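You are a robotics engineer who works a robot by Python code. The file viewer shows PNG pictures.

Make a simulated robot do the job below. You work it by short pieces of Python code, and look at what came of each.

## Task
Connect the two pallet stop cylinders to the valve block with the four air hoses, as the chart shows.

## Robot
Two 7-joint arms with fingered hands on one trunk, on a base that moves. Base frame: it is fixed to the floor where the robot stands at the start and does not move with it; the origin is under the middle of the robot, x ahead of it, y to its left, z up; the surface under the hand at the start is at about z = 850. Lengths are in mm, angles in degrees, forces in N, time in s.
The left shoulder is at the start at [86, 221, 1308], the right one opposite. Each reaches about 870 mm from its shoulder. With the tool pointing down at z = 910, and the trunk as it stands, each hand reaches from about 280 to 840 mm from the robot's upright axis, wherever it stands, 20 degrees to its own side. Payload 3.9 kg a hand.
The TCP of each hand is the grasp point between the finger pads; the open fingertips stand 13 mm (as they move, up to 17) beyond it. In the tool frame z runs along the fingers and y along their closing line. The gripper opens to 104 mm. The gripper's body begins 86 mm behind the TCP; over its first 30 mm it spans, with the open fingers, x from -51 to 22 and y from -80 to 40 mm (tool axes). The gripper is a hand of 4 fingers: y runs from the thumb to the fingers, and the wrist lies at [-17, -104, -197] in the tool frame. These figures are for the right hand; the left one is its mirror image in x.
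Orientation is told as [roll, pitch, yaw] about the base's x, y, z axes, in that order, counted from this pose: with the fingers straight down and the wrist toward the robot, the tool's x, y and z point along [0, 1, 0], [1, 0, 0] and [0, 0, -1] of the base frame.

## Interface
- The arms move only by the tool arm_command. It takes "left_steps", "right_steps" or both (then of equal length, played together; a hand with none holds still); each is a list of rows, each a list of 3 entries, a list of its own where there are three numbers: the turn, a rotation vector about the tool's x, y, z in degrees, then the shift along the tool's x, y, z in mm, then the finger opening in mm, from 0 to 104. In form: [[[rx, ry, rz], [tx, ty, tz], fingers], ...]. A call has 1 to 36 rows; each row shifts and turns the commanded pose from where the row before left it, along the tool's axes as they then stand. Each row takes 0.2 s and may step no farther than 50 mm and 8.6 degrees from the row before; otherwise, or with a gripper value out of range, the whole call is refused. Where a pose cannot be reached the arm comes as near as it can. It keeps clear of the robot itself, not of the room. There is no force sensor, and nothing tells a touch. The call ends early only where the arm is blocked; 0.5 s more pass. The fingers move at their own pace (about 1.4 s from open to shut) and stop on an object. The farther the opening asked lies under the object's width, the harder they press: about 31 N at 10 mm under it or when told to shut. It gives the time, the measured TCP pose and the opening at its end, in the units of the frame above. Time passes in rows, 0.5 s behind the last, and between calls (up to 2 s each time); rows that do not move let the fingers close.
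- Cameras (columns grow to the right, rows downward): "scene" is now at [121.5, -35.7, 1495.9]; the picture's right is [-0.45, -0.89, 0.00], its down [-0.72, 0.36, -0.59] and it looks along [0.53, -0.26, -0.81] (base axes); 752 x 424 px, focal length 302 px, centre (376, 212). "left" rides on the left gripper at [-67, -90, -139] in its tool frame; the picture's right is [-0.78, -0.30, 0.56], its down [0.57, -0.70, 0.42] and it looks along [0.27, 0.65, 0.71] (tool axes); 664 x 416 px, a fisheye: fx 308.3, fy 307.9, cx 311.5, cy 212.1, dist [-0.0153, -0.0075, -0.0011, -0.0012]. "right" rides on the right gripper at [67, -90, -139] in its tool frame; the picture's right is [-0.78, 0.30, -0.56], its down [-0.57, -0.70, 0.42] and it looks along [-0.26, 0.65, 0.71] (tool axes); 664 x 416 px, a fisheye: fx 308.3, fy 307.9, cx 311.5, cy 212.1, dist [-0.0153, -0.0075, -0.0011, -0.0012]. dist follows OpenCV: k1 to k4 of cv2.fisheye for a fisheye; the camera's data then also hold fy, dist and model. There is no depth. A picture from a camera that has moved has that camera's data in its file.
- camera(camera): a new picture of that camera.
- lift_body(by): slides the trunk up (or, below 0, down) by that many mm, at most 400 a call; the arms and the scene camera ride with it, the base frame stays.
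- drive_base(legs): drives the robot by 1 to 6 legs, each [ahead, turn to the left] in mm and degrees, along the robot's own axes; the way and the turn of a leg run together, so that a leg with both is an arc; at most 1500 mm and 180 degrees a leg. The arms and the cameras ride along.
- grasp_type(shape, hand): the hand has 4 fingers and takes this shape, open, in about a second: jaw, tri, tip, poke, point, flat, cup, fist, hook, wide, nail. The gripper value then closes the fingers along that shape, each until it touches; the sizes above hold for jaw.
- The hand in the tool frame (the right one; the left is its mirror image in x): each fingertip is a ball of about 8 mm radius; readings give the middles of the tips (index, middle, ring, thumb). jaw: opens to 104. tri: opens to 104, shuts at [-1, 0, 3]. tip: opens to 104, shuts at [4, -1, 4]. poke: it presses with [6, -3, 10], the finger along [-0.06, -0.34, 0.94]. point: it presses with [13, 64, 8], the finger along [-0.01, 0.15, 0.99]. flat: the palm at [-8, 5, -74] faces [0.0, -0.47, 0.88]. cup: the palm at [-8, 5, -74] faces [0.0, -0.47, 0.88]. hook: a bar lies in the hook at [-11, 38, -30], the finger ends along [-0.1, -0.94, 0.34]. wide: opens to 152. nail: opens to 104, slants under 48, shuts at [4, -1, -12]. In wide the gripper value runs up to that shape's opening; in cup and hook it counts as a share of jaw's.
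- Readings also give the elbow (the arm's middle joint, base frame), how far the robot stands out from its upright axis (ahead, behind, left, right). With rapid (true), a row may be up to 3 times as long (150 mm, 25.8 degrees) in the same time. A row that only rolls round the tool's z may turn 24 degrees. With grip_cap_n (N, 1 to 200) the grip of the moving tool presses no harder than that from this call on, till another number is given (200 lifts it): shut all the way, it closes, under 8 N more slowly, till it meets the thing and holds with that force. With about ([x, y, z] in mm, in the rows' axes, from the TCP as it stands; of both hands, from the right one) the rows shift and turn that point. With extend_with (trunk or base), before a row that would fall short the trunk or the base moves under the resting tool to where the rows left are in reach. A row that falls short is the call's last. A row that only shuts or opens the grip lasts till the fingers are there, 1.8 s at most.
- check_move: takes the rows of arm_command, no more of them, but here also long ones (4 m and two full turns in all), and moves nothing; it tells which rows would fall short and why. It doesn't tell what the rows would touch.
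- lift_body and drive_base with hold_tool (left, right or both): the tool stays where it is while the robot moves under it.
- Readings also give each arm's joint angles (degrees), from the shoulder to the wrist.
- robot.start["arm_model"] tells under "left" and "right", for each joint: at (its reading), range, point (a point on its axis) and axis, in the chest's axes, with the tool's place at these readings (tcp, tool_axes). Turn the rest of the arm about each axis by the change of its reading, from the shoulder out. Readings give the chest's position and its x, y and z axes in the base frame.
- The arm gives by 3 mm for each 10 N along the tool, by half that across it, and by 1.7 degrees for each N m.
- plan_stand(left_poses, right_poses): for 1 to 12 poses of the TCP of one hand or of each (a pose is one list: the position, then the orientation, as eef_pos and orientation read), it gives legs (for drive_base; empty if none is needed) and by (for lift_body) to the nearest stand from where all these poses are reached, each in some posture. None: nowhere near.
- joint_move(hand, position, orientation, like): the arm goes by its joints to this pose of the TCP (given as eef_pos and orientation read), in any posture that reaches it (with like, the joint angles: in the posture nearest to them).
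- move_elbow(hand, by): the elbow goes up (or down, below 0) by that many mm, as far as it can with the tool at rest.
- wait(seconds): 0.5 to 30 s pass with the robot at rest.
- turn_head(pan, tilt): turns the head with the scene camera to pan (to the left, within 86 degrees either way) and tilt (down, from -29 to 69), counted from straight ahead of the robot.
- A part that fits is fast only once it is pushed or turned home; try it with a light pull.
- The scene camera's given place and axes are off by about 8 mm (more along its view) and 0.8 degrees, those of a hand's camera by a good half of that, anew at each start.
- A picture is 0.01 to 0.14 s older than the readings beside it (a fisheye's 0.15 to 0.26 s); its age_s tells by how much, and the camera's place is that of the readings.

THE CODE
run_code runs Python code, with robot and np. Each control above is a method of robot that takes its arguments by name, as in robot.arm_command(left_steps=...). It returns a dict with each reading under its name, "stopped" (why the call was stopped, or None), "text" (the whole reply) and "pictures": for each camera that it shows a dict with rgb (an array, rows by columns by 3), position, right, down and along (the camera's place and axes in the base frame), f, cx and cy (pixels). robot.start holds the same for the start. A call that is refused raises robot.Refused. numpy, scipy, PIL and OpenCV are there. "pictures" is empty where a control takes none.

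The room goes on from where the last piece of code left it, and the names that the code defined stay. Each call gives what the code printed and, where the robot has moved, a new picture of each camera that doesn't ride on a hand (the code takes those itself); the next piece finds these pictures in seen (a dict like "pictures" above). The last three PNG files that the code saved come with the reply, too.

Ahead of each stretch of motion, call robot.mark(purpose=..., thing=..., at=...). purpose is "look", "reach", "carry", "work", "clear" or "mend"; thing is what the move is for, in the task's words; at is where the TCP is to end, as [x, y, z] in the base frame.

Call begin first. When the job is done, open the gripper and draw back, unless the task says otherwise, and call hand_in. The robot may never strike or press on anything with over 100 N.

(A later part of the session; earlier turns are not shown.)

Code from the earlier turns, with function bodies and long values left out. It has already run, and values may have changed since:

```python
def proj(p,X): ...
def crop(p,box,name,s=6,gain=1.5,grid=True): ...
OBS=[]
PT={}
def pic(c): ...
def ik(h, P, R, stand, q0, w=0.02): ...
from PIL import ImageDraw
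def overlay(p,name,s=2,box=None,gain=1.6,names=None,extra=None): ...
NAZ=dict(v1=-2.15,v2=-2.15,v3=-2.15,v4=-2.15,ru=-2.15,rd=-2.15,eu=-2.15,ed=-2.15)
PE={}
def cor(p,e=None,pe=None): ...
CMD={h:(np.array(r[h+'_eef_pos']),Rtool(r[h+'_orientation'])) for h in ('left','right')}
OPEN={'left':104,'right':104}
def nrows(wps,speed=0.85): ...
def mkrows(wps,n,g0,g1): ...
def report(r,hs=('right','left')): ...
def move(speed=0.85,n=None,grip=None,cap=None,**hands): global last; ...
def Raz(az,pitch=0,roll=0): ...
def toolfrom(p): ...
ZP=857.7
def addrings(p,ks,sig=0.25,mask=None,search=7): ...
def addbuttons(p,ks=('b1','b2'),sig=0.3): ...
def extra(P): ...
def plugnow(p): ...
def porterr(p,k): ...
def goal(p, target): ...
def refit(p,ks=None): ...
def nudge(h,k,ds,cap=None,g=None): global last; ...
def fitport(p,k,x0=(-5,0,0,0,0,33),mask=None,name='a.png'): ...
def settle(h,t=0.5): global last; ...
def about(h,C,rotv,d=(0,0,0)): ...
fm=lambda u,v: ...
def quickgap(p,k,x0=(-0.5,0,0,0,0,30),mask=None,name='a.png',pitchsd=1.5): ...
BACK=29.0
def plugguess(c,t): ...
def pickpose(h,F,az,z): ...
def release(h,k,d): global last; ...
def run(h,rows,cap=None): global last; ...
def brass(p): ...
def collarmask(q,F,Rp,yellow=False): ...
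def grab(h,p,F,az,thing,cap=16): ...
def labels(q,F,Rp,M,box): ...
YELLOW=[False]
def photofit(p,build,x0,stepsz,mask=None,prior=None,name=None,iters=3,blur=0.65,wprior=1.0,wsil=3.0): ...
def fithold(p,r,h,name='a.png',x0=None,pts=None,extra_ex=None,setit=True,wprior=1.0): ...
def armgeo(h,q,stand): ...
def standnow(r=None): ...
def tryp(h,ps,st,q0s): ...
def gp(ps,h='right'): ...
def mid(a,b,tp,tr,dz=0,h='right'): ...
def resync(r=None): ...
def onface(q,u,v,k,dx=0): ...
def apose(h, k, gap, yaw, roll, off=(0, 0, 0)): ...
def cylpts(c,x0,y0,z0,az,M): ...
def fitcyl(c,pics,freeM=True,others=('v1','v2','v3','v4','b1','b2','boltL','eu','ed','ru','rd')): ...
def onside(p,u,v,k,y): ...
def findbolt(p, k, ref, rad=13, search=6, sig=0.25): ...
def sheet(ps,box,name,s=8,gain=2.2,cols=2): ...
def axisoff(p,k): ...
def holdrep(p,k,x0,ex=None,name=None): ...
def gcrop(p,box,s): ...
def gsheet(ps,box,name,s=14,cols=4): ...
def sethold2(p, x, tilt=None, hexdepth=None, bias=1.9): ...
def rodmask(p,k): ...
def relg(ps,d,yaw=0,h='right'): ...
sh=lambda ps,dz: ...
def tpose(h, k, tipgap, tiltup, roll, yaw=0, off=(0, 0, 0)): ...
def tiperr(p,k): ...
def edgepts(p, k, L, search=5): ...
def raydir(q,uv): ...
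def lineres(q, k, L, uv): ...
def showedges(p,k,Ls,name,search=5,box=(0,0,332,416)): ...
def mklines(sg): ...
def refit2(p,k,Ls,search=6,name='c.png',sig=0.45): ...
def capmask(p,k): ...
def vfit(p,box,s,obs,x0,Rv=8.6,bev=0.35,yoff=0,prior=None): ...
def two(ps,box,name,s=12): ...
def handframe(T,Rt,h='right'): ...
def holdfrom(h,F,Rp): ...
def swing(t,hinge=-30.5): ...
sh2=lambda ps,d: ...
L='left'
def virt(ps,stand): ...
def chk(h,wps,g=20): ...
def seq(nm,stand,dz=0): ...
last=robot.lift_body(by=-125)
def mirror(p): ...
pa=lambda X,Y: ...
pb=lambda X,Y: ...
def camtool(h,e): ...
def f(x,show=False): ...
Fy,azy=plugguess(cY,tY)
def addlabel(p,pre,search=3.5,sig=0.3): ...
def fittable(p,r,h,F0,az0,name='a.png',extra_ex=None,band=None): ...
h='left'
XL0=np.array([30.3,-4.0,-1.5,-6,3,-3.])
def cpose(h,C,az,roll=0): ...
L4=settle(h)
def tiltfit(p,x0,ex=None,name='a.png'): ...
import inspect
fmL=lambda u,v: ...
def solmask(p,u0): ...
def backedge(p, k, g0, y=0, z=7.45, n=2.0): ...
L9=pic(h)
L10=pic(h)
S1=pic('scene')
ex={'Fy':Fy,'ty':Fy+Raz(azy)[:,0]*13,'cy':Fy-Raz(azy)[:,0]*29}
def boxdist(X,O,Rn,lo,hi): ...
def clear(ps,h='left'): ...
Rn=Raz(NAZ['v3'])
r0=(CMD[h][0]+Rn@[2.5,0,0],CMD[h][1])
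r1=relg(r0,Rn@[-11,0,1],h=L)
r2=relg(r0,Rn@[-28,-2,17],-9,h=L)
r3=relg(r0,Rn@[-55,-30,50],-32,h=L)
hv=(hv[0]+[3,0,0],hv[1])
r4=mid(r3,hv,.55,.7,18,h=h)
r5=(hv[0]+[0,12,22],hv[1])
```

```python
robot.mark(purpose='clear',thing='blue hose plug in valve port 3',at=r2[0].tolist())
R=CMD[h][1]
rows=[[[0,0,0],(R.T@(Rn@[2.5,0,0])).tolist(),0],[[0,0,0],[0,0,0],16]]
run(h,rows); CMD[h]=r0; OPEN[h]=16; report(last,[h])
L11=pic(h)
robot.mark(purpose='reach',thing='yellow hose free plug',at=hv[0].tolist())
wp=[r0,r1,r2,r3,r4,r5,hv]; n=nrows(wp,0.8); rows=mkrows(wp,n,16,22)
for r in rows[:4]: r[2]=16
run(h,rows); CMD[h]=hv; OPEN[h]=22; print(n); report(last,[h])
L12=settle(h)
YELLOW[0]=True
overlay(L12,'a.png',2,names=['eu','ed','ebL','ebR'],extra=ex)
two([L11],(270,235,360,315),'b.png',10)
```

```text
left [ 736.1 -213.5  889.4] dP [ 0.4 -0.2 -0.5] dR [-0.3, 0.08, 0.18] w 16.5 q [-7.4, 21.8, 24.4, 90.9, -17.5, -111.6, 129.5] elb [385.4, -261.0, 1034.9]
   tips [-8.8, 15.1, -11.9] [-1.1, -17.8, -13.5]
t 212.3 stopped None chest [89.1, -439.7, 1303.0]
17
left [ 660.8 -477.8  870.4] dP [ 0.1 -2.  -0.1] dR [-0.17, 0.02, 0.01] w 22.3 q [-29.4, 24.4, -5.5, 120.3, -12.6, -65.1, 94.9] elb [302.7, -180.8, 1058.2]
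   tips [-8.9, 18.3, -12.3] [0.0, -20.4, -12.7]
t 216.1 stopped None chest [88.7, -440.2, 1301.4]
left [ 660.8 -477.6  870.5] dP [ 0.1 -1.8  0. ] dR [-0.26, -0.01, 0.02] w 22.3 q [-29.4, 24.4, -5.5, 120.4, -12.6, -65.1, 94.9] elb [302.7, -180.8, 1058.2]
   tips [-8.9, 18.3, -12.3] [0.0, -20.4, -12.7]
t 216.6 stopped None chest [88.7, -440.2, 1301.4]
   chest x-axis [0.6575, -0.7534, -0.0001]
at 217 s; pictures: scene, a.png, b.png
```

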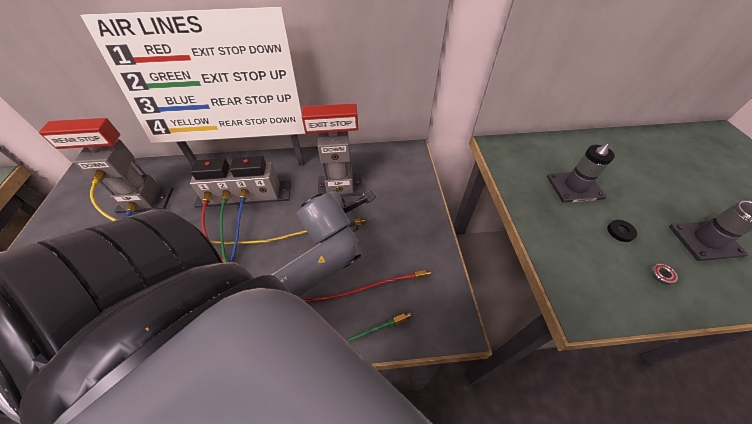

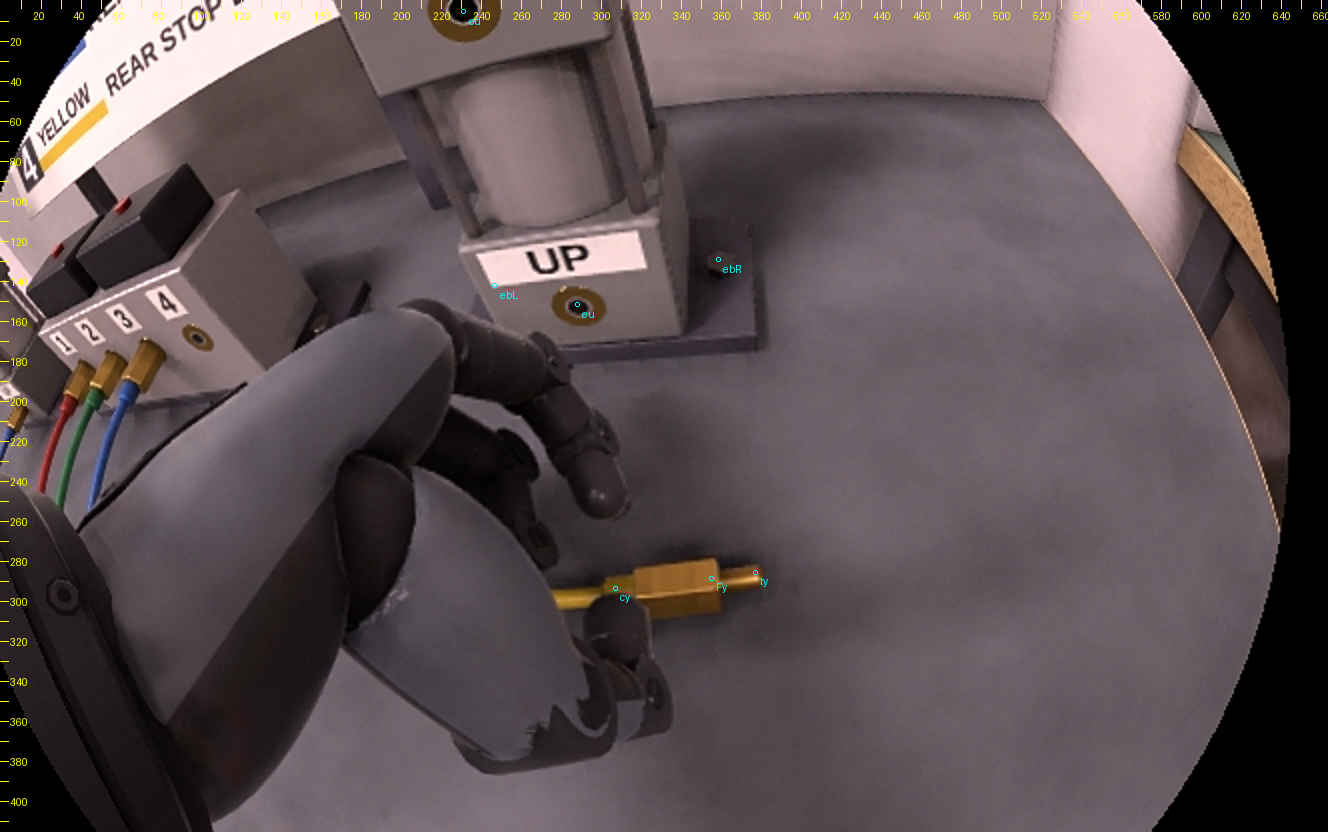

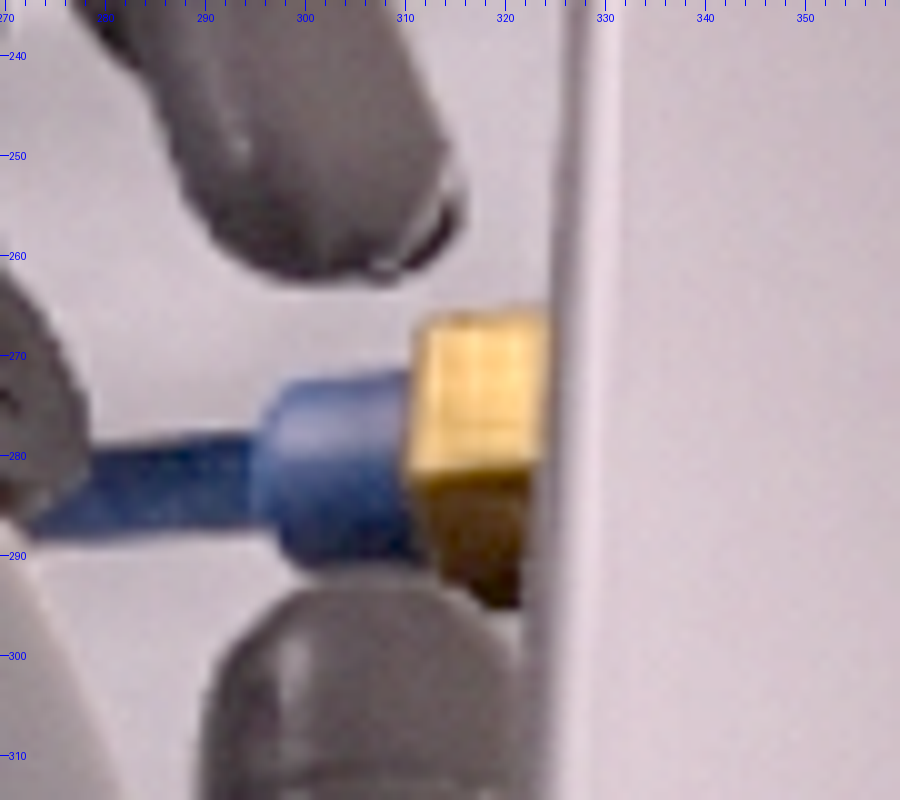

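```python
addrings(L12,['eu','v4']); addbuttons(L12,sig=0.6); refit(L12)
addrings(L12,['eu','v4','ed']); refit(L12)
F,az=fittable(L12,last,h,Fy,azy,name='a.png',extra_ex=lambda u,v:u<315)
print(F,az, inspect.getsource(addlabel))
overlay(L12,'b.png',6,(220,90,400,190),names=[k for k in PT if k[0]=='e'])
```

```text
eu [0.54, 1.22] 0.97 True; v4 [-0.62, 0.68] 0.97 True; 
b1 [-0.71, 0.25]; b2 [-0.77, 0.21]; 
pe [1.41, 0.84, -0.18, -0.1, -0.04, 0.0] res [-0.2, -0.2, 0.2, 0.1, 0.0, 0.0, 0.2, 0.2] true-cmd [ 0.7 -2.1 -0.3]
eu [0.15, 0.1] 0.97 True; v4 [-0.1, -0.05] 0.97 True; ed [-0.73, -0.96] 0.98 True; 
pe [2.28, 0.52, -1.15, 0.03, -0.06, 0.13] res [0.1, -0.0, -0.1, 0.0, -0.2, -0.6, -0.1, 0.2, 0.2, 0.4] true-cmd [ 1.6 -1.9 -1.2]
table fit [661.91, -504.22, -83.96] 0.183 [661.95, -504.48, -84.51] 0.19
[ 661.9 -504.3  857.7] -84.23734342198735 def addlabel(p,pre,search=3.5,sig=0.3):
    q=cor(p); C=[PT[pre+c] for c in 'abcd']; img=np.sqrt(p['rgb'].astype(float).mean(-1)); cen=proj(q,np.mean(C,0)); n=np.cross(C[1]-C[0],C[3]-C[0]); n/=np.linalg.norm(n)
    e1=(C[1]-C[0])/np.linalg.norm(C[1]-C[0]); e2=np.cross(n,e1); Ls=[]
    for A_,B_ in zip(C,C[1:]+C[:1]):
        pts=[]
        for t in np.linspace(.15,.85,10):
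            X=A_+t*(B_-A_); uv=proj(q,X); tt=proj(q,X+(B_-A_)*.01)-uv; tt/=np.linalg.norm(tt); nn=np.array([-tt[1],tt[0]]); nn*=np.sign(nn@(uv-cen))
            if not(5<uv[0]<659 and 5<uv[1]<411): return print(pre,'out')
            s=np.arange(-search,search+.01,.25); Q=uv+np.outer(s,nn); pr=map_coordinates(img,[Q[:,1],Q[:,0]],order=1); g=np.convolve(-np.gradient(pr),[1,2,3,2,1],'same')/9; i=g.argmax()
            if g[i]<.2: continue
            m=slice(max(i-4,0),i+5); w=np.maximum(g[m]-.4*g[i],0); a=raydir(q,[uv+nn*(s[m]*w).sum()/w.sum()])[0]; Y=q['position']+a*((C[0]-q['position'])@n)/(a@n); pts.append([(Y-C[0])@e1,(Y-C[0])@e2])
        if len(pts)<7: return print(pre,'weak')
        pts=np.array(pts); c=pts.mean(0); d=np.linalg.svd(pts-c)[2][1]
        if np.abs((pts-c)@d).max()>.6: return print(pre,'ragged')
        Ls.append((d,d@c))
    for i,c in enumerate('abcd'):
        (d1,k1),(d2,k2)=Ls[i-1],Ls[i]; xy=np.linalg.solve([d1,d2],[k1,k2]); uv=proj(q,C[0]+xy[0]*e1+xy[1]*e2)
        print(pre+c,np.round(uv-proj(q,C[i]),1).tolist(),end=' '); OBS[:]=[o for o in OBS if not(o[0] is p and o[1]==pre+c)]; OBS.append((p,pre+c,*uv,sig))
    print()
at 217 s; pictures: a.png, b.png
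```

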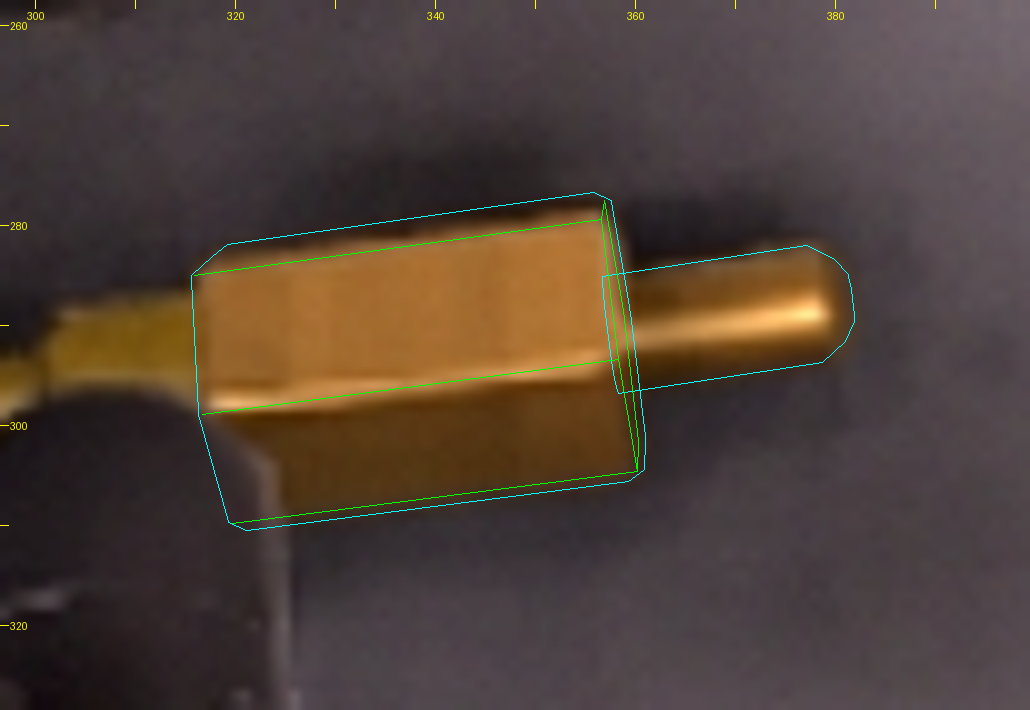

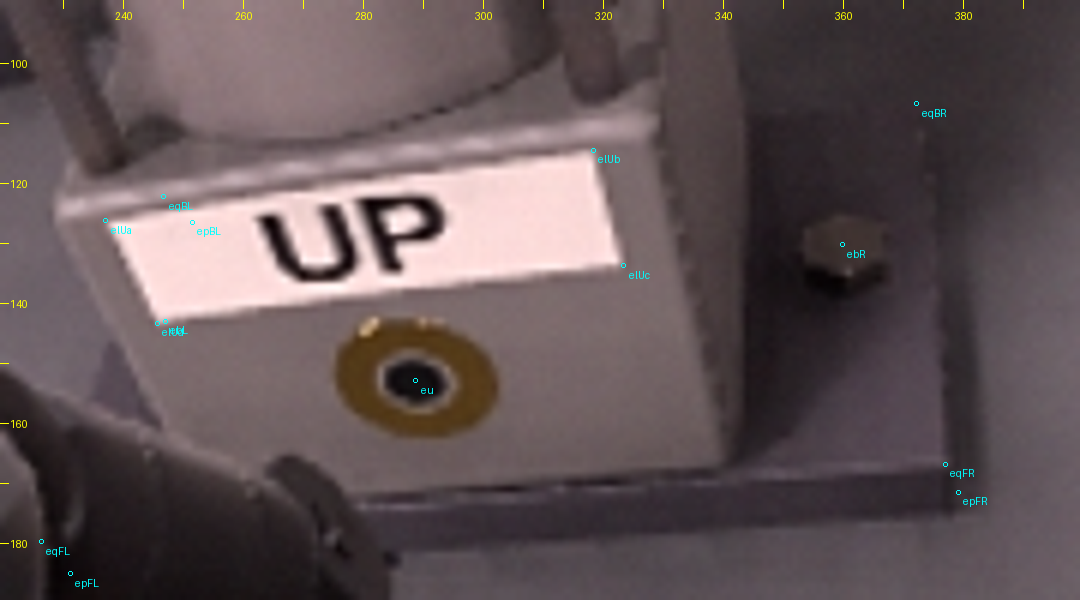

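```python
addlabel(L12,'elU'); 
OBS[:]=[o for o in OBS if not(o[0] is L12 and o[1]=='ed')]
refit(L12)
F,az=fittable(L12,last,h,F,az,name=None,extra_ex=lambda u,v:u<315)
Fy2,azy2=F,az
print(BACK, F,az)
if abs(toolfrom(L12)[0][2]-CMD[h][0][2])<1.5:
    grab(h,L12,F,az,'yellow hose free plug')
    L13=settle(h); addrings(L13,['eu','v4']); addbuttons(L13,sig=0.6); addlabel(L13,'elU'); refit(L13)
    x,F_,Rp_=fithold(L13,last,h,'a.png',x0=np.array(XL0,float),extra_ex=lambda u,v:u<311,setit=False)
    two([L13],(280,245,400,320),'b.png',10)
```

```text
elUa [0.2, 0.2] elUb [-0.1, 0.4] elUc [-0.2, -0.0] elUd [0.1, -0.1] 
pe [1.44, 0.89, -0.2, -0.11, -0.04, -0.0] res [-0.0, -0.0, 0.1, 0.1, -0.5, -0.5, 0.3, 0.1, 0.1, -0.1, -0.0, -0.4, 0.2, 0.5, -0.0, 0.4] true-cmd [ 0.7 -2.1 -0.4]
table fit [661.33, -504.35, -84.11] 0.194 [661.38, -504.56, -84.55] 0.192
29.0 [ 661.4 -504.5  857.7] -84.32855109543243
left [ 659.6 -473.6  844.4] dP [0.6 0.2 0. ] dR [-0.06, 0.15, 0.23] w 8.8 q [-28.8, 23.3, -6.7, 115.9, -14.9, -63.0, 97.4] elb [298.8, -187.0, 1057.9]
   tips [-8.2, 8.3, -12.8] [0.4, -14.1, -13.6]
t 219.0 stopped None chest [88.5, -440.8, 1302.1]
left [ 660.7 -474.2  858.6] dP [ 1.7 -0.4  0.2] dR [-0.02, 0.06, 0.23] w 4.9 q [-29.1, 23.6, -6.1, 118.4, -14.0, -65.0, 96.4] elb [297.1, -184.7, 1057.9]
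   tips [-7.6, 7.3, -12.0] [1.2, -12.6, -13.9]
t 220.2 stopped None chest [88.9, -440.8, 1302.2]
left [ 660.6 -474.3  858.2] dP [ 1.6 -0.5 -0.2] dR [0.03, 0.19, 0.22] w 4.9 q [-29.1, 23.6, -6.1, 118.3, -14.0, -64.9, 96.3] elb [297.1, -184.7, 1057.9]
   tips [-7.6, 7.3, -12.0] [1.2, -12.6, -13.9]
t 220.7 stopped None chest [88.8, -440.8, 1302.1]
   chest x-axis [0.6575, -0.7534, -0.0001]
eu [1.06, 0.45] 0.97 True; v4 [-0.23, 0.61] 0.97 True; 
b1 [-0.44, 0.57]; b2 [-0.64, 0.36]; 
elUa [0.8, 0.5] elUb [1.4, 0.3] elUc [1.4, 0.3] elUd [0.4, 0.3] 
pe [1.04, 1.13, -0.32, 0.02, 0.02, -0.07] res [-0.1, 0.1, 0.1, 0.0, -0.1, -0.2, 0.3, -0.1, -0.4, -0.5, -0.3, -0.1, -0.1, 0.1, 1.0, 0.3] true-cmd [ 1.2 -0.6 -0.9]
hold [30.21, -3.76, -1.31, -4.91, 2.63, 0.11] 0.208 prior [-2.69, -1.47]
at 221 s; pictures: scene, a.png, b.png
```

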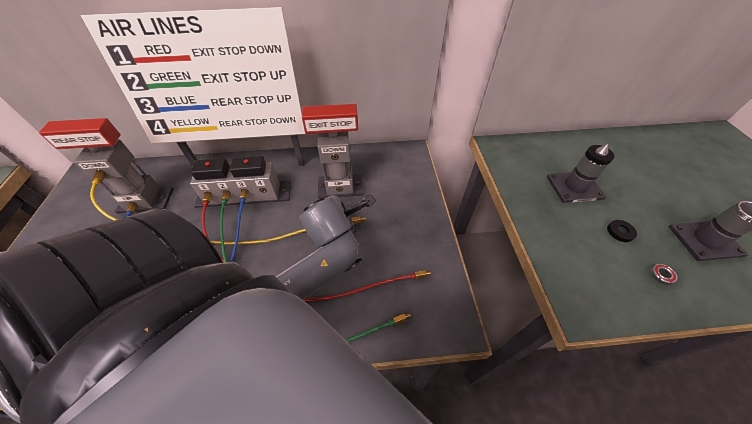

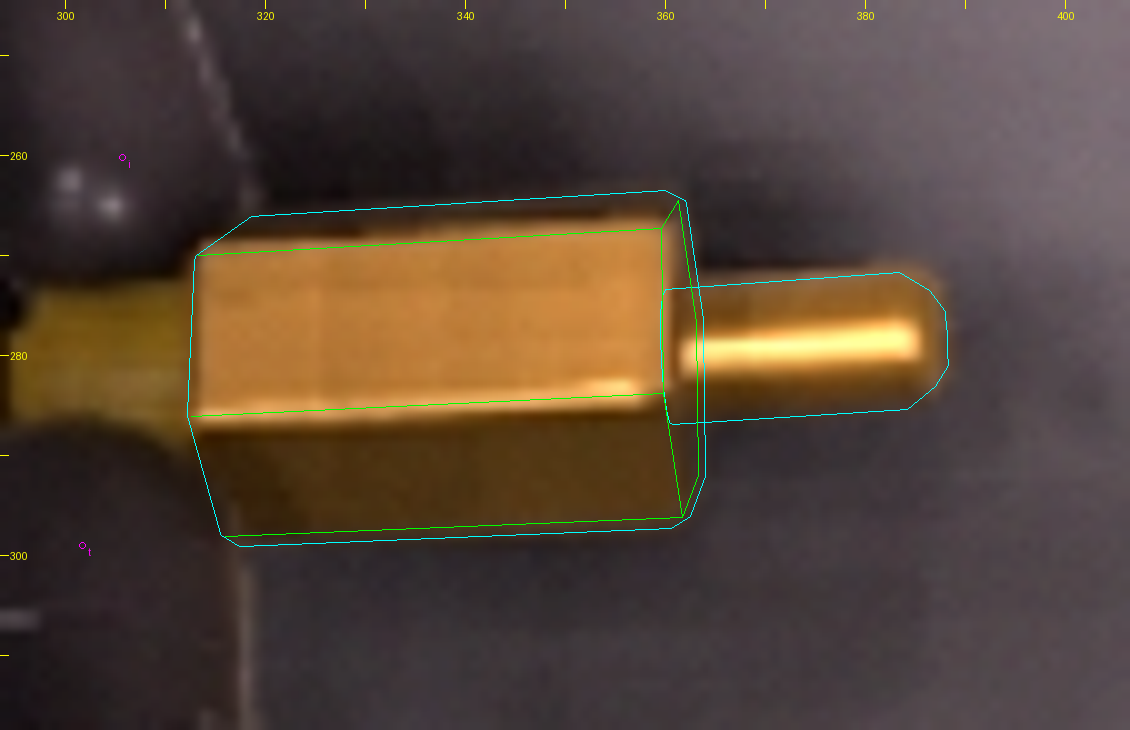

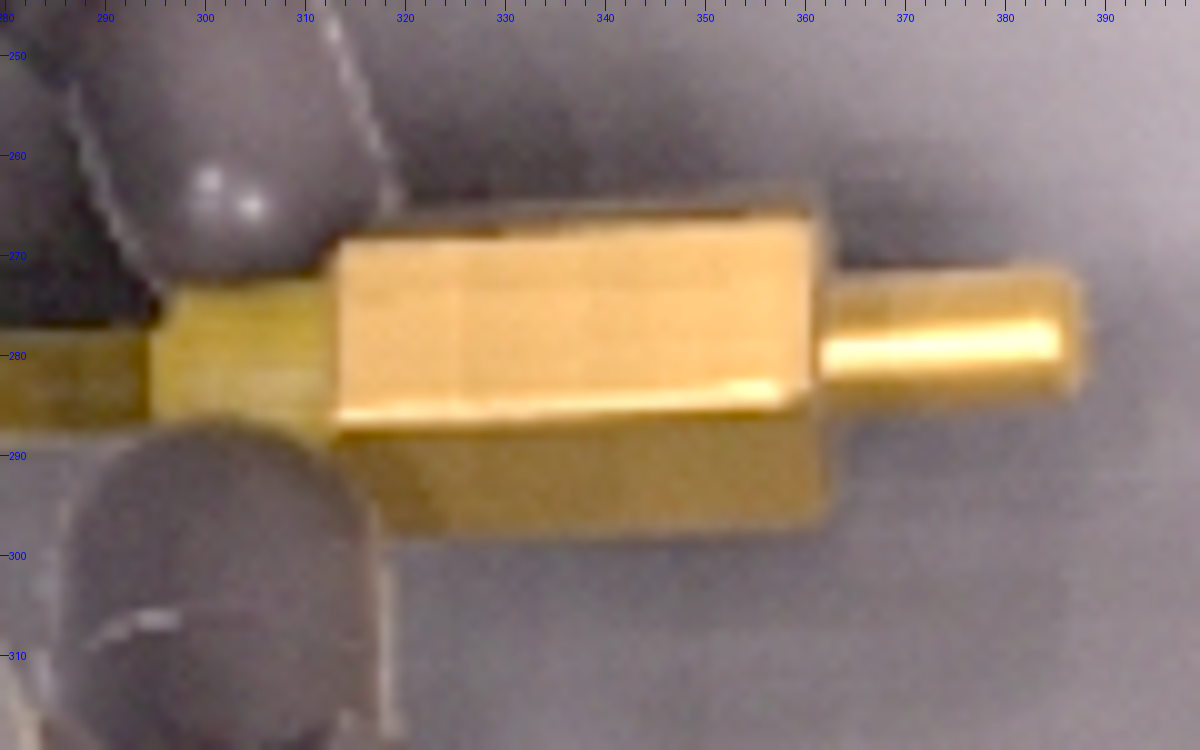

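```python
XY=x
sethold2(L13,x,hexdepth=-1.3+17.5*np.sin(np.radians(4)))
W=np.array([714.,-346,1068]); q=cor(S1)
for uv in [(316,165),(321,169),(313,157),(300,146),(310,180)]:
    d=raydir(q,[uv])[0]; t=(W-q['position'])@d; X=q['position']+t*d; print(uv,np.round(X),round(np.linalg.norm(X-W),1))
for roll in [0,4,8]:
  for tl in [0,-7]:
    ps=tpose(h,'v4',-13.3-2,tl,roll); print(roll,tl,clear(ps))
overlay(S1,'a.png',8,(250,95,370,215),names=['ed'],extra={'W':W,'rb1':PT['ed']+Raz(NAZ['ed'])@[17,60,59],'rb2':PT['ed']+Raz(NAZ['ed'])@[17,60,110]})
```

```text
e [0.0, -0.34, 0.94] fit tilt 4.1 hexdepth -0.82 -> [30.29, -4.0, -0.61] yaw -4.9 pitch 2.6
(316, 165) [ 693. -421. 1034.] 85.2
(321, 169) [ 686. -431. 1028.] 98.0
(313, 157) [ 705. -417. 1047.] 74.9
(300, 146) [ 721. -393. 1066.] 48.0
(310, 180) [ 670. -405. 1014.] 91.2
0 0 ({'wrist': 87, 'mid': 111, 'cam': 79, 'back': 189, 'knuckle': 211, 'thumb': 115}, array([ 697., -366., 1080.]))
0 -7 ({'wrist': 67, 'mid': 98, 'cam': 79, 'back': 184, 'knuckle': 209, 'thumb': 114}, array([ 719., -367., 1088.]))
4 0 ({'wrist': 84, 'mid': 107, 'cam': 69, 'back': 184, 'knuckle': 208, 'thumb': 111}, array([ 696., -378., 1073.]))
4 -7 ({'wrist': 62, 'mid': 92, 'cam': 69, 'back': 179, 'knuckle': 206, 'thumb': 110}, array([ 719., -380., 1081.]))
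8 0 ({'wrist': 79, 'mid': 101, 'cam': 60, 'back': 179, 'knuckle': 206, 'thumb': 108}, array([ 696., -390., 1064.]))
8 -7 ({'wrist': 59, 'mid': 88, 'cam': 61, 'back': 173, 'knuckle': 203, 'thumb': 106}, array([ 718., -392., 1072.]))
at 221 s; pictures: a.png
```

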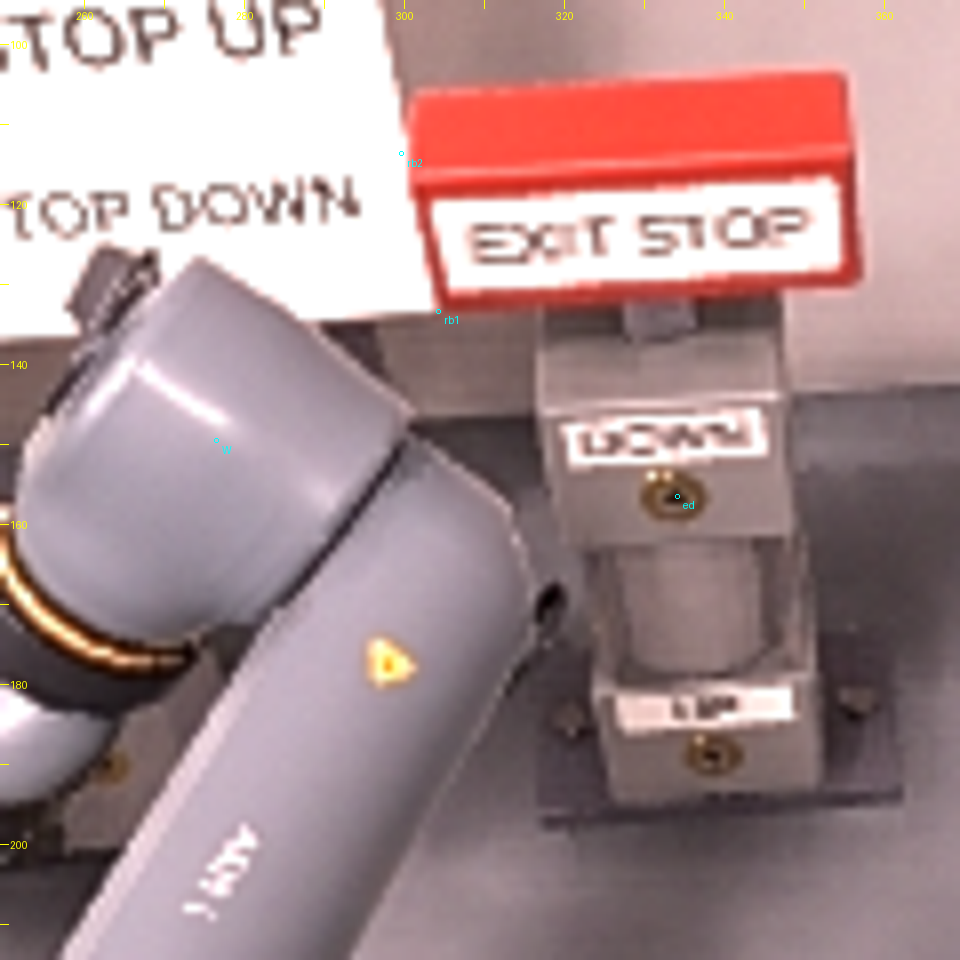

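```python
import types
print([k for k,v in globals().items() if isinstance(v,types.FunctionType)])
print(robot.start['arm_model']['left'])
print({k:v for k,v in last.items() if k not in('text','pictures')})
```

```text
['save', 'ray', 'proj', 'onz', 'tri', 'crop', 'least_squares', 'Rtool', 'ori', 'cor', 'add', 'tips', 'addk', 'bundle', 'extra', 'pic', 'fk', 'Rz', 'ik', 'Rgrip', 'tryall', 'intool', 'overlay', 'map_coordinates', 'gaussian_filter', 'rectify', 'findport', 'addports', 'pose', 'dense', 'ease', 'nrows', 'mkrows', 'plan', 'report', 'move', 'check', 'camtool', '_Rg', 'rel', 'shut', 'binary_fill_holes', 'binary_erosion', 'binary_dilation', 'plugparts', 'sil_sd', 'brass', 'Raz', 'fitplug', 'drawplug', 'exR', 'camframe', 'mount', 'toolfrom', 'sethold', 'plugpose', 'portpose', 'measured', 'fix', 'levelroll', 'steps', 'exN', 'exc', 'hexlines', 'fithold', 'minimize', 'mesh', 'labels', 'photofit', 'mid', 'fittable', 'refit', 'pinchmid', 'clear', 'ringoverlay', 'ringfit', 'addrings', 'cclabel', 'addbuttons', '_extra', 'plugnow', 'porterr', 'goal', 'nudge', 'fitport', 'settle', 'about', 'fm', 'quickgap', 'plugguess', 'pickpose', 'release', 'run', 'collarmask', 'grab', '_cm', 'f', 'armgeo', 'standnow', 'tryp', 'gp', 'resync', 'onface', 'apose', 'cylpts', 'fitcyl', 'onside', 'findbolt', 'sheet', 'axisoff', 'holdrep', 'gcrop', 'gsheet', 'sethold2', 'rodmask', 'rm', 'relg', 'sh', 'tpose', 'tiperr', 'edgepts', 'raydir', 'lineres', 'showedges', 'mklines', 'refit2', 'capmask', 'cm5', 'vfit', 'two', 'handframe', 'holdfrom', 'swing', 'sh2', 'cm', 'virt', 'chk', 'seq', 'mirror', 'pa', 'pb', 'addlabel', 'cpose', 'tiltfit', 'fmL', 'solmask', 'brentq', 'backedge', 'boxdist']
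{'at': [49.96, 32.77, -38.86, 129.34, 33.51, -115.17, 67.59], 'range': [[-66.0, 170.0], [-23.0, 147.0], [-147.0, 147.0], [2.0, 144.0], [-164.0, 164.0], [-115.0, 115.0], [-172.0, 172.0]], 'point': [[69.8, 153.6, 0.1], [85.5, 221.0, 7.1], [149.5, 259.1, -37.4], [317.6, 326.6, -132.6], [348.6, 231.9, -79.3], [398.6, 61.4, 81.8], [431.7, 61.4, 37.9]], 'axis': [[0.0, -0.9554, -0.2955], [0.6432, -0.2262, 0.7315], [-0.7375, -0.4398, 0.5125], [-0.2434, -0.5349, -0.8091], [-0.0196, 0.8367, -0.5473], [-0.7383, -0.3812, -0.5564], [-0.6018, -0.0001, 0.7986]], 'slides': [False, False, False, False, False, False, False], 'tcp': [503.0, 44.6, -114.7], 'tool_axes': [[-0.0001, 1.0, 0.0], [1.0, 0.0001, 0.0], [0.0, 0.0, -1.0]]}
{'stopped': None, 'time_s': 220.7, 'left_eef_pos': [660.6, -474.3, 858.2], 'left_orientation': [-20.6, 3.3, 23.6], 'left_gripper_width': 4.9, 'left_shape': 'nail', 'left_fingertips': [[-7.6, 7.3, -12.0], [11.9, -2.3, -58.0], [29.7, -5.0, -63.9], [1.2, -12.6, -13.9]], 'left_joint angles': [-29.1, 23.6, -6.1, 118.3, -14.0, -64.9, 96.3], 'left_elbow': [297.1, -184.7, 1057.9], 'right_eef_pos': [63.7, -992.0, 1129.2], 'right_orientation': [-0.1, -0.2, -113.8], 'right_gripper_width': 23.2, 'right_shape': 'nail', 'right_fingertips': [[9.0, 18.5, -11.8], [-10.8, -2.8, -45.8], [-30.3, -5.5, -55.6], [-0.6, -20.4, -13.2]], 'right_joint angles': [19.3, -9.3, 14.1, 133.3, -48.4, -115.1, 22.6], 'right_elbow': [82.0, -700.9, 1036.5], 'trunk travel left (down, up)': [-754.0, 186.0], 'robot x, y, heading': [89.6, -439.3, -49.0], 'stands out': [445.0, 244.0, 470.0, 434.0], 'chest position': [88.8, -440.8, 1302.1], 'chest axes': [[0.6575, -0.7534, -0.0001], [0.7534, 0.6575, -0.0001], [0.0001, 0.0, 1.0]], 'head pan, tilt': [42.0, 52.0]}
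at 221 s; pictures: none, as the robot has not moved
```

```python
qb=[-7.6, 21.7, 24.6, 91.4, -17.4, -111.7, 129.4]; st=(90.4,-440.5,-48.9,1300.4)
P_,R_,pts,axs=armgeo('left',qb,st); print(P_,pts,axs)
def cylp(c,a,r,t0,t1,n=24,m=6):
    e1=np.cross(a,[0.3,0.1,1]); e1/=np.linalg.norm(e1); e2=np.cross(a,e1)
    return np.array([c+a*t+r*(e1*np.cos(w)+e2*np.sin(w)) for t in np.linspace(t0,t1,m) for w in np.linspace(0,2*np.pi,n,endpoint=False)])
def wristcentre(pts,axs):
    A=sum(np.eye(3)-np.outer(a,a) for a in axs[4:7]); b=sum((np.eye(3)-np.outer(a,a))@p for a,p in zip(axs[4:7],pts[4:7])); return np.linalg.solve(A,b)
Wc=wristcentre(pts,axs); print(Wc)
box=(240,105,340,215); s=10
im=crop(S1,box,None,s,1.3); d=ImageDraw.Draw(im); q=cor(S1)
px=lambda X:(proj(q,X)-box[:2]+.5)*s
for i,col in [(4,(255,0,0)),(5,(0,255,0)),(6,(0,0,255))]:
    for t in range(-100,101,20):
        x_,y_=px(Wc+axs[i]*t); d.ellipse([x_-3,y_-3,x_+3,y_+3],outline=col); d.text((x_+4,y_),str(t),fill=col)
im.save('a.png')
```

```text
[ 736.7 -213.   890. ] [[ 252.  -392.1 1300.5]
 [ 302.6 -344.4 1300.7]
 [ 319.1 -314.8 1220.8]
 [ 384.8 -258.  1035.5]
 [ 490.2 -293.1 1014.9]
 [ 718.  -345.1 1068.8]
 [ 715.4 -307.6 1028.7]] [[-0.7 -0.6 -0.3]
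 [ 0.7 -0.7 -0.1]
 [-0.2 -0.3  0.9]
 [-0.4 -0.8 -0.4]
 [-0.9  0.4 -0.1]
 [-0.3 -0.7 -0.6]
 [ 0.  -0.7  0.7]]
[ 709.4 -367.  1049. ]
at 221 s; pictures: a.png
```

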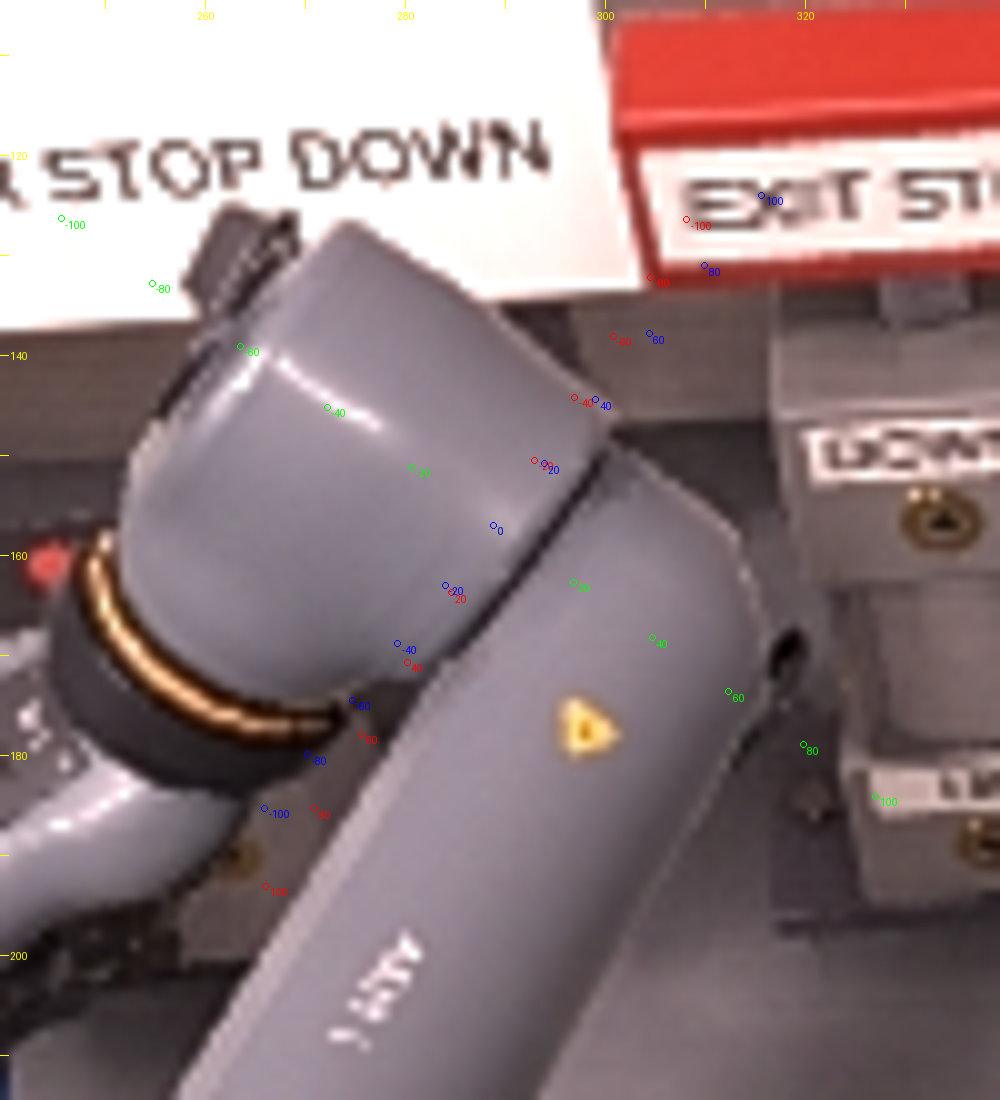

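```python
def armclear(ps,q0,stand=None):
    stand=stand or standnow(); qq,e,mg=ik('left',ps[0],ps[1],stand,np.array(q0,float)); P_,R_,pts,axs=armgeo('left',qq,stand)
    c=pts[5]; X1=cylp(c,axs[5],40,-33,43,36,8); X2=cylp(c,axs[5],35,43,95,36,6); Rn=Raz(NAZ['ed']); O=PT['ed']
    B={'cyl':([0,-37,-145],[74,37,35]),'red':([17,-60,59],[54,60,110])}
    X3=np.vstack([cylp(c+axs[5]*68+axs[4]*t,axs[5],33,-25,27,12,3) for t in (30,60,90)])
    out={nm+k:int(min(boxdist(W,O,Rn,*b) for W in X)) for nm,X in [('w',X1),('f',X2),('a',X3)] for k,b in B.items()}
    return out,np.round(qq).tolist(),round(e,1),'minz',int(min(X2[:,2].min(),X3[:,2].min())-850)
for roll in [-4,0,4,8]:
  for tl in [0,-7]:
    ps=tpose(h,'v4',-13.3-2,tl,roll); print(roll,tl,armclear(ps,qb))
```

```text
-4 0 ({'wcyl': 50, 'wred': 43, 'fcyl': 33, 'fred': 48, 'acyl': 64, 'ared': 80}, [2.0, 6.0, 38.0, 96.0, -28.0, -104.0, 122.0], np.float64(0.0), 'minz', 142)
-4 -7 ({'wcyl': 52, 'wred': 16, 'fcyl': 2, 'fred': 14, 'acyl': 30, 'ared': 46}, [13.0, 2.0, 50.0, 91.0, -40.0, -104.0, 109.0], np.float64(0.0), 'minz', 150)
0 0 ({'wcyl': 39, 'wred': 43, 'fcyl': 35, 'fred': 49, 'acyl': 66, 'ared': 81}, [1.0, 6.0, 36.0, 95.0, -31.0, -103.0, 124.0], np.float64(0.0), 'minz', 133)
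0 -7 ({'wcyl': 36, 'wred': 16, 'fcyl': 1, 'fred': 19, 'acyl': 32, 'ared': 51}, [12.0, 3.0, 48.0, 90.0, -43.0, -104.0, 112.0], np.float64(0.0), 'minz', 141)
4 0 ({'wcyl': 31, 'wred': 43, 'fcyl': 35, 'fred': 51, 'acyl': 67, 'ared': 83}, [1.0, 6.0, 34.0, 93.0, -35.0, -103.0, 125.0], np.float64(0.0), 'minz', 124)
4 -7 ({'wcyl': 21, 'wred': 18, 'fcyl': 4, 'fred': 23, 'acyl': 36, 'ared': 54}, [11.0, 3.0, 45.0, 88.0, -45.0, -104.0, 114.0], np.float64(0.0), 'minz', 132)
8 0 ({'wcyl': 30, 'wred': 41, 'fcyl': 35, 'fred': 55, 'acyl': 66, 'ared': 86}, [1.0, 7.0, 32.0, 92.0, -38.0, -103.0, 127.0], np.float64(0.0), 'minz', 115)
8 -7 ({'wcyl': 6, 'wred': 19, 'fcyl': 7, 'fred': 26, 'acyl': 39, 'ared': 57}, [10.0, 3.0, 43.0, 86.0, -48.0, -104.0, 117.0], np.float64(0.0), 'minz', 123)
at 221 s; pictures: none, as the robot has not moved
```

```python
ROLL=2
ap=goal(L13,apose(h,'v4',45,-16,ROLL,off=(0,0,0)))
w1=goal(L13,cpose(h,[652,-430,884],-76,1)); w2=goal(L13,cpose(h,[644,-345,893],-52,2)); w3=goal(L13,cpose(h,[662,-275,898],-29,2))
for w in [w1,w2,w3,ap]: print(np.round(gp(w,h)),armclear(w,last['left_joint angles']))
txt=chk(h,[w1,w2,w3,ap],0); print(txt, nrows([CMD[h],w1,w2,w3,ap],0.6))
if 'every row' in txt:
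    robot.mark(purpose='carry',thing='yellow hose plug to valve port 4',at=ap[0].tolist())
    move(left=[w1,w2,w3,ap],speed=0.6)
    L14=settle(h); addbuttons(L14); addrings(L14,['v4']); refit(L14); addrings(L14,['v4']); 
    overlay(L14,'b.png',2,names=['v1','v2','v3','v4','b1','b2','boltR'])
    x=holdrep(L14,'v4',XY,ex=lambda u,v:u<311,name='a.png')
```

```text
[ 652. -427.  887.] ({'wcyl': 175, 'wred': 189, 'fcyl': 225, 'fred': 243, 'acyl': 245, 'ared': 264}, [-31.0, 20.0, -2.0, 122.0, -16.0, -75.0, 101.0], np.float64(0.0), 'minz', 131)
[ 643. -342.  896.] ({'wcyl': 187, 'wred': 196, 'fcyl': 222, 'fred': 239, 'acyl': 247, 'ared': 264}, [-35.0, 12.0, 4.0, 124.0, -21.0, -84.0, 112.0], np.float64(0.0), 'minz', 135)
[ 660. -272.  901.] ({'wcyl': 163, 'wred': 163, 'fcyl': 173, 'fred': 189, 'acyl': 202, 'ared': 217}, [-29.0, 10.0, 15.0, 119.0, -20.0, -94.0, 120.0], np.float64(0.0), 'minz', 135)
[ 691. -249.  903.] ({'wcyl': 120, 'wred': 124, 'fcyl': 125, 'fred': 138, 'acyl': 156, 'ared': 169}, [-22.0, 13.0, 20.0, 112.0, -18.0, -100.0, 125.0], np.float64(0.0), 'minz', 134)
every row is in reach 17
left [ 690.8 -248.6  887.9] dP [-0.2 -0.5 -1.4] dR [-0.17, -0.11, 0.04] w 4.8 q [-22.0, 13.1, 20.0, 111.9, -17.4, -100.3, 125.7] elb [298.3, -231.8, 1033.3]
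   tips [-7.6, 7.3, -12.0] [1.2, -12.6, -13.9]
t 224.6 stopped None chest [88.8, -440.7, 1302.2]
left [ 691.  -248.4  888.3] dP [ 0.  -0.3 -1. ] dR [-0.16, -0.21, 0.05] w 4.8 q [-22.0, 13.1, 20.0, 111.9, -17.4, -100.3, 125.6] elb [299.2, -232.3, 1030.9]
   tips [-7.6, 7.3, -12.0] [1.2, -12.6, -13.9]
t 225.1 stopped None chest [88.9, -440.7, 1302.2]
   chest x-axis [0.6575, -0.7534, -0.0001]
b1 [0.9, 0.88]; b2 [3.35, 4.2]; 
v4 [0.25, 5.23] 0.97 True; 
pe [0.85, 3.29, -0.39, -0.16, -0.19, 0.05] res [0.3, 0.1, -0.8, -0.2, 0.6, 0.1] true-cmd [ 0.8  1.3 -1.7]
v4 [-0.12, 0.07] 0.97 True; 
hold [30.01, -3.58, -1.35, -4.8, 4.62, -2.05] 0.368 prior [-2.36, -2.18]
   front [-45.78, 2.36, -1.26] tip [-33.01, -1.31, -0.7] collar [-73.63, 10.35, -2.48] yaw -16.0 pitch 2.4 | axis ([2.26, -11.38, -0.79], 'yaw 11.1 pitch 1.6')
at 225 s; pictures: scene, b.png, a.png
```

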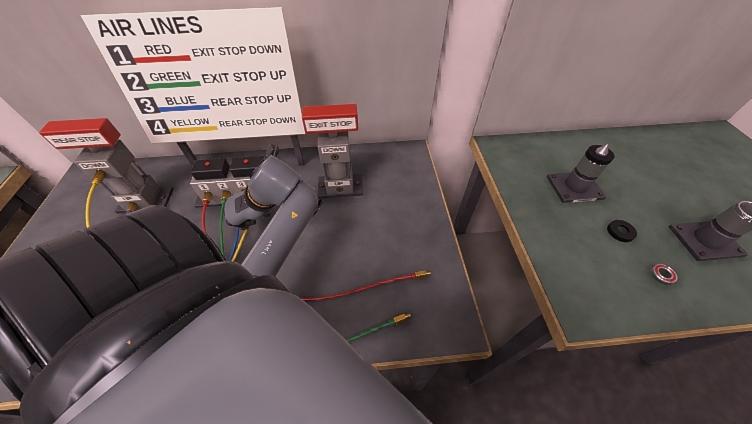

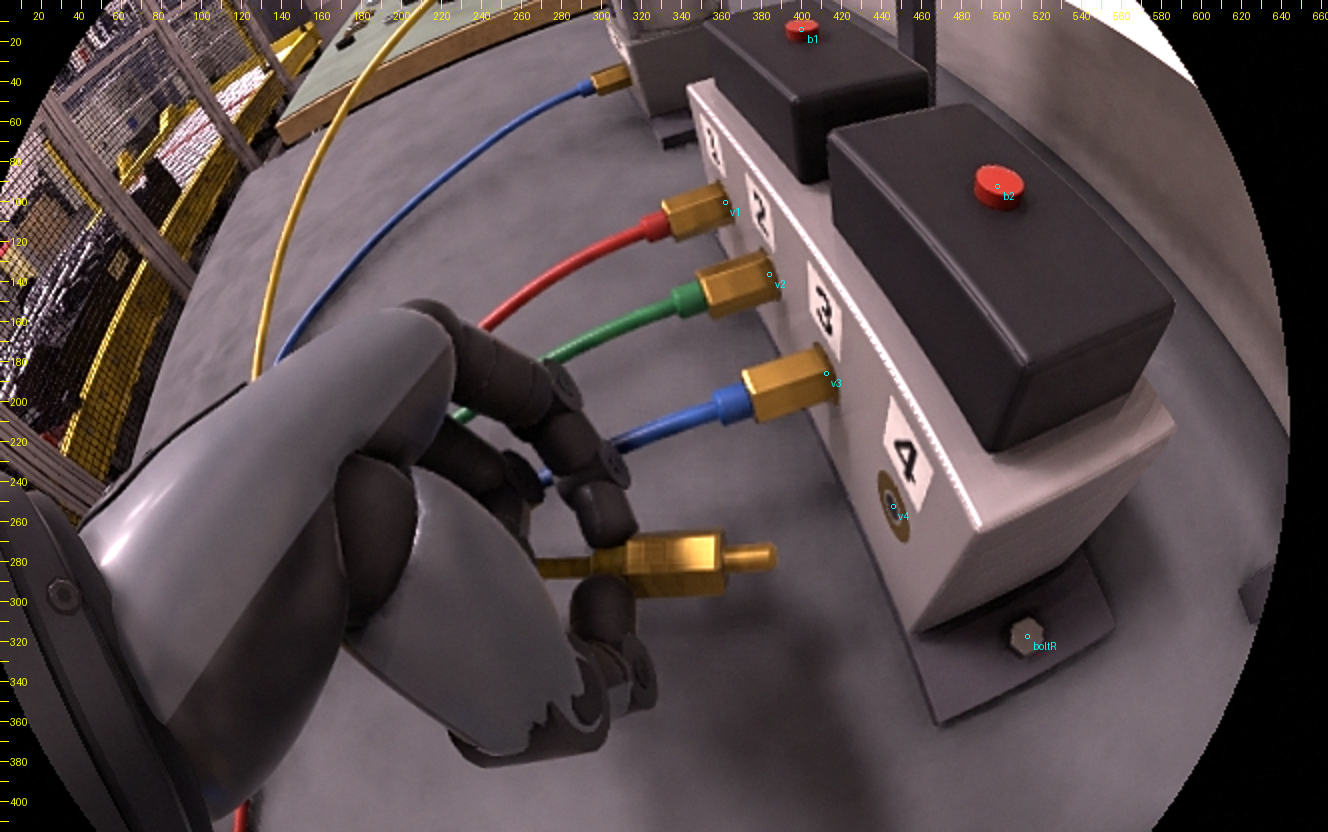

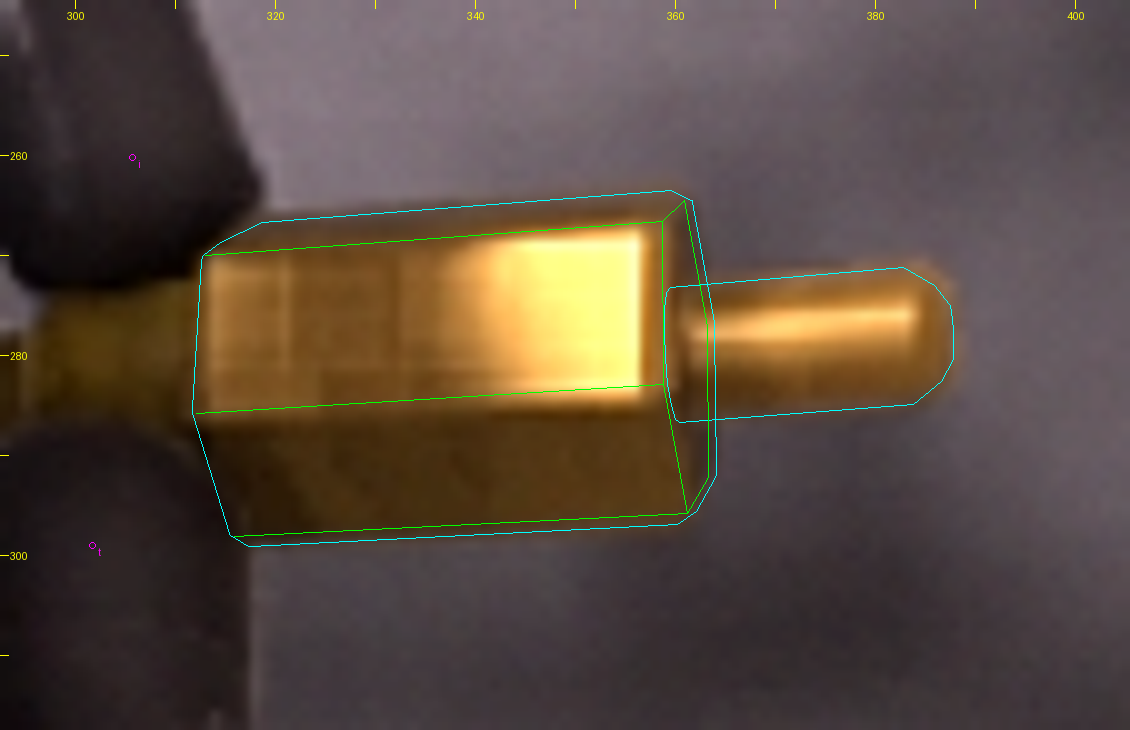

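```python
box=(305,258,395,303)
two([L13,L14,L4],box,'a.png',11)
for x0 in [XY+[0,0,2,0,5,0],XY+[0,0,3,0,8,-3]]:
    x_=holdrep(L14,'v4',x0,ex=lambda u,v:u<311,name=None)
```

```text
hold [30.07, -3.84, -0.43, -5.01, 5.78, -2.39] 0.367 prior [-2.67, -1.98]
   front [-45.74, 2.05, -0.36] tip [-33.0, -1.67, 0.47] collar [-73.53, 10.16, -2.15] yaw -16.3 pitch 3.5 | axis ([2.26, -11.38, -0.79], 'yaw 11.1 pitch 1.6')
hold [30.05, -3.72, -0.95, -5.02, 5.45, -2.25] 0.367 prior [-2.39, -2.2]
   front [-45.75, 2.2, -0.86] tip [-33.01, -1.52, -0.12] collar [-73.55, 10.31, -2.49] yaw -16.3 pitch 3.2 | axis ([2.26, -11.38, -0.79], 'yaw 11.1 pitch 1.6')
at 225 s; pictures: a.png
```

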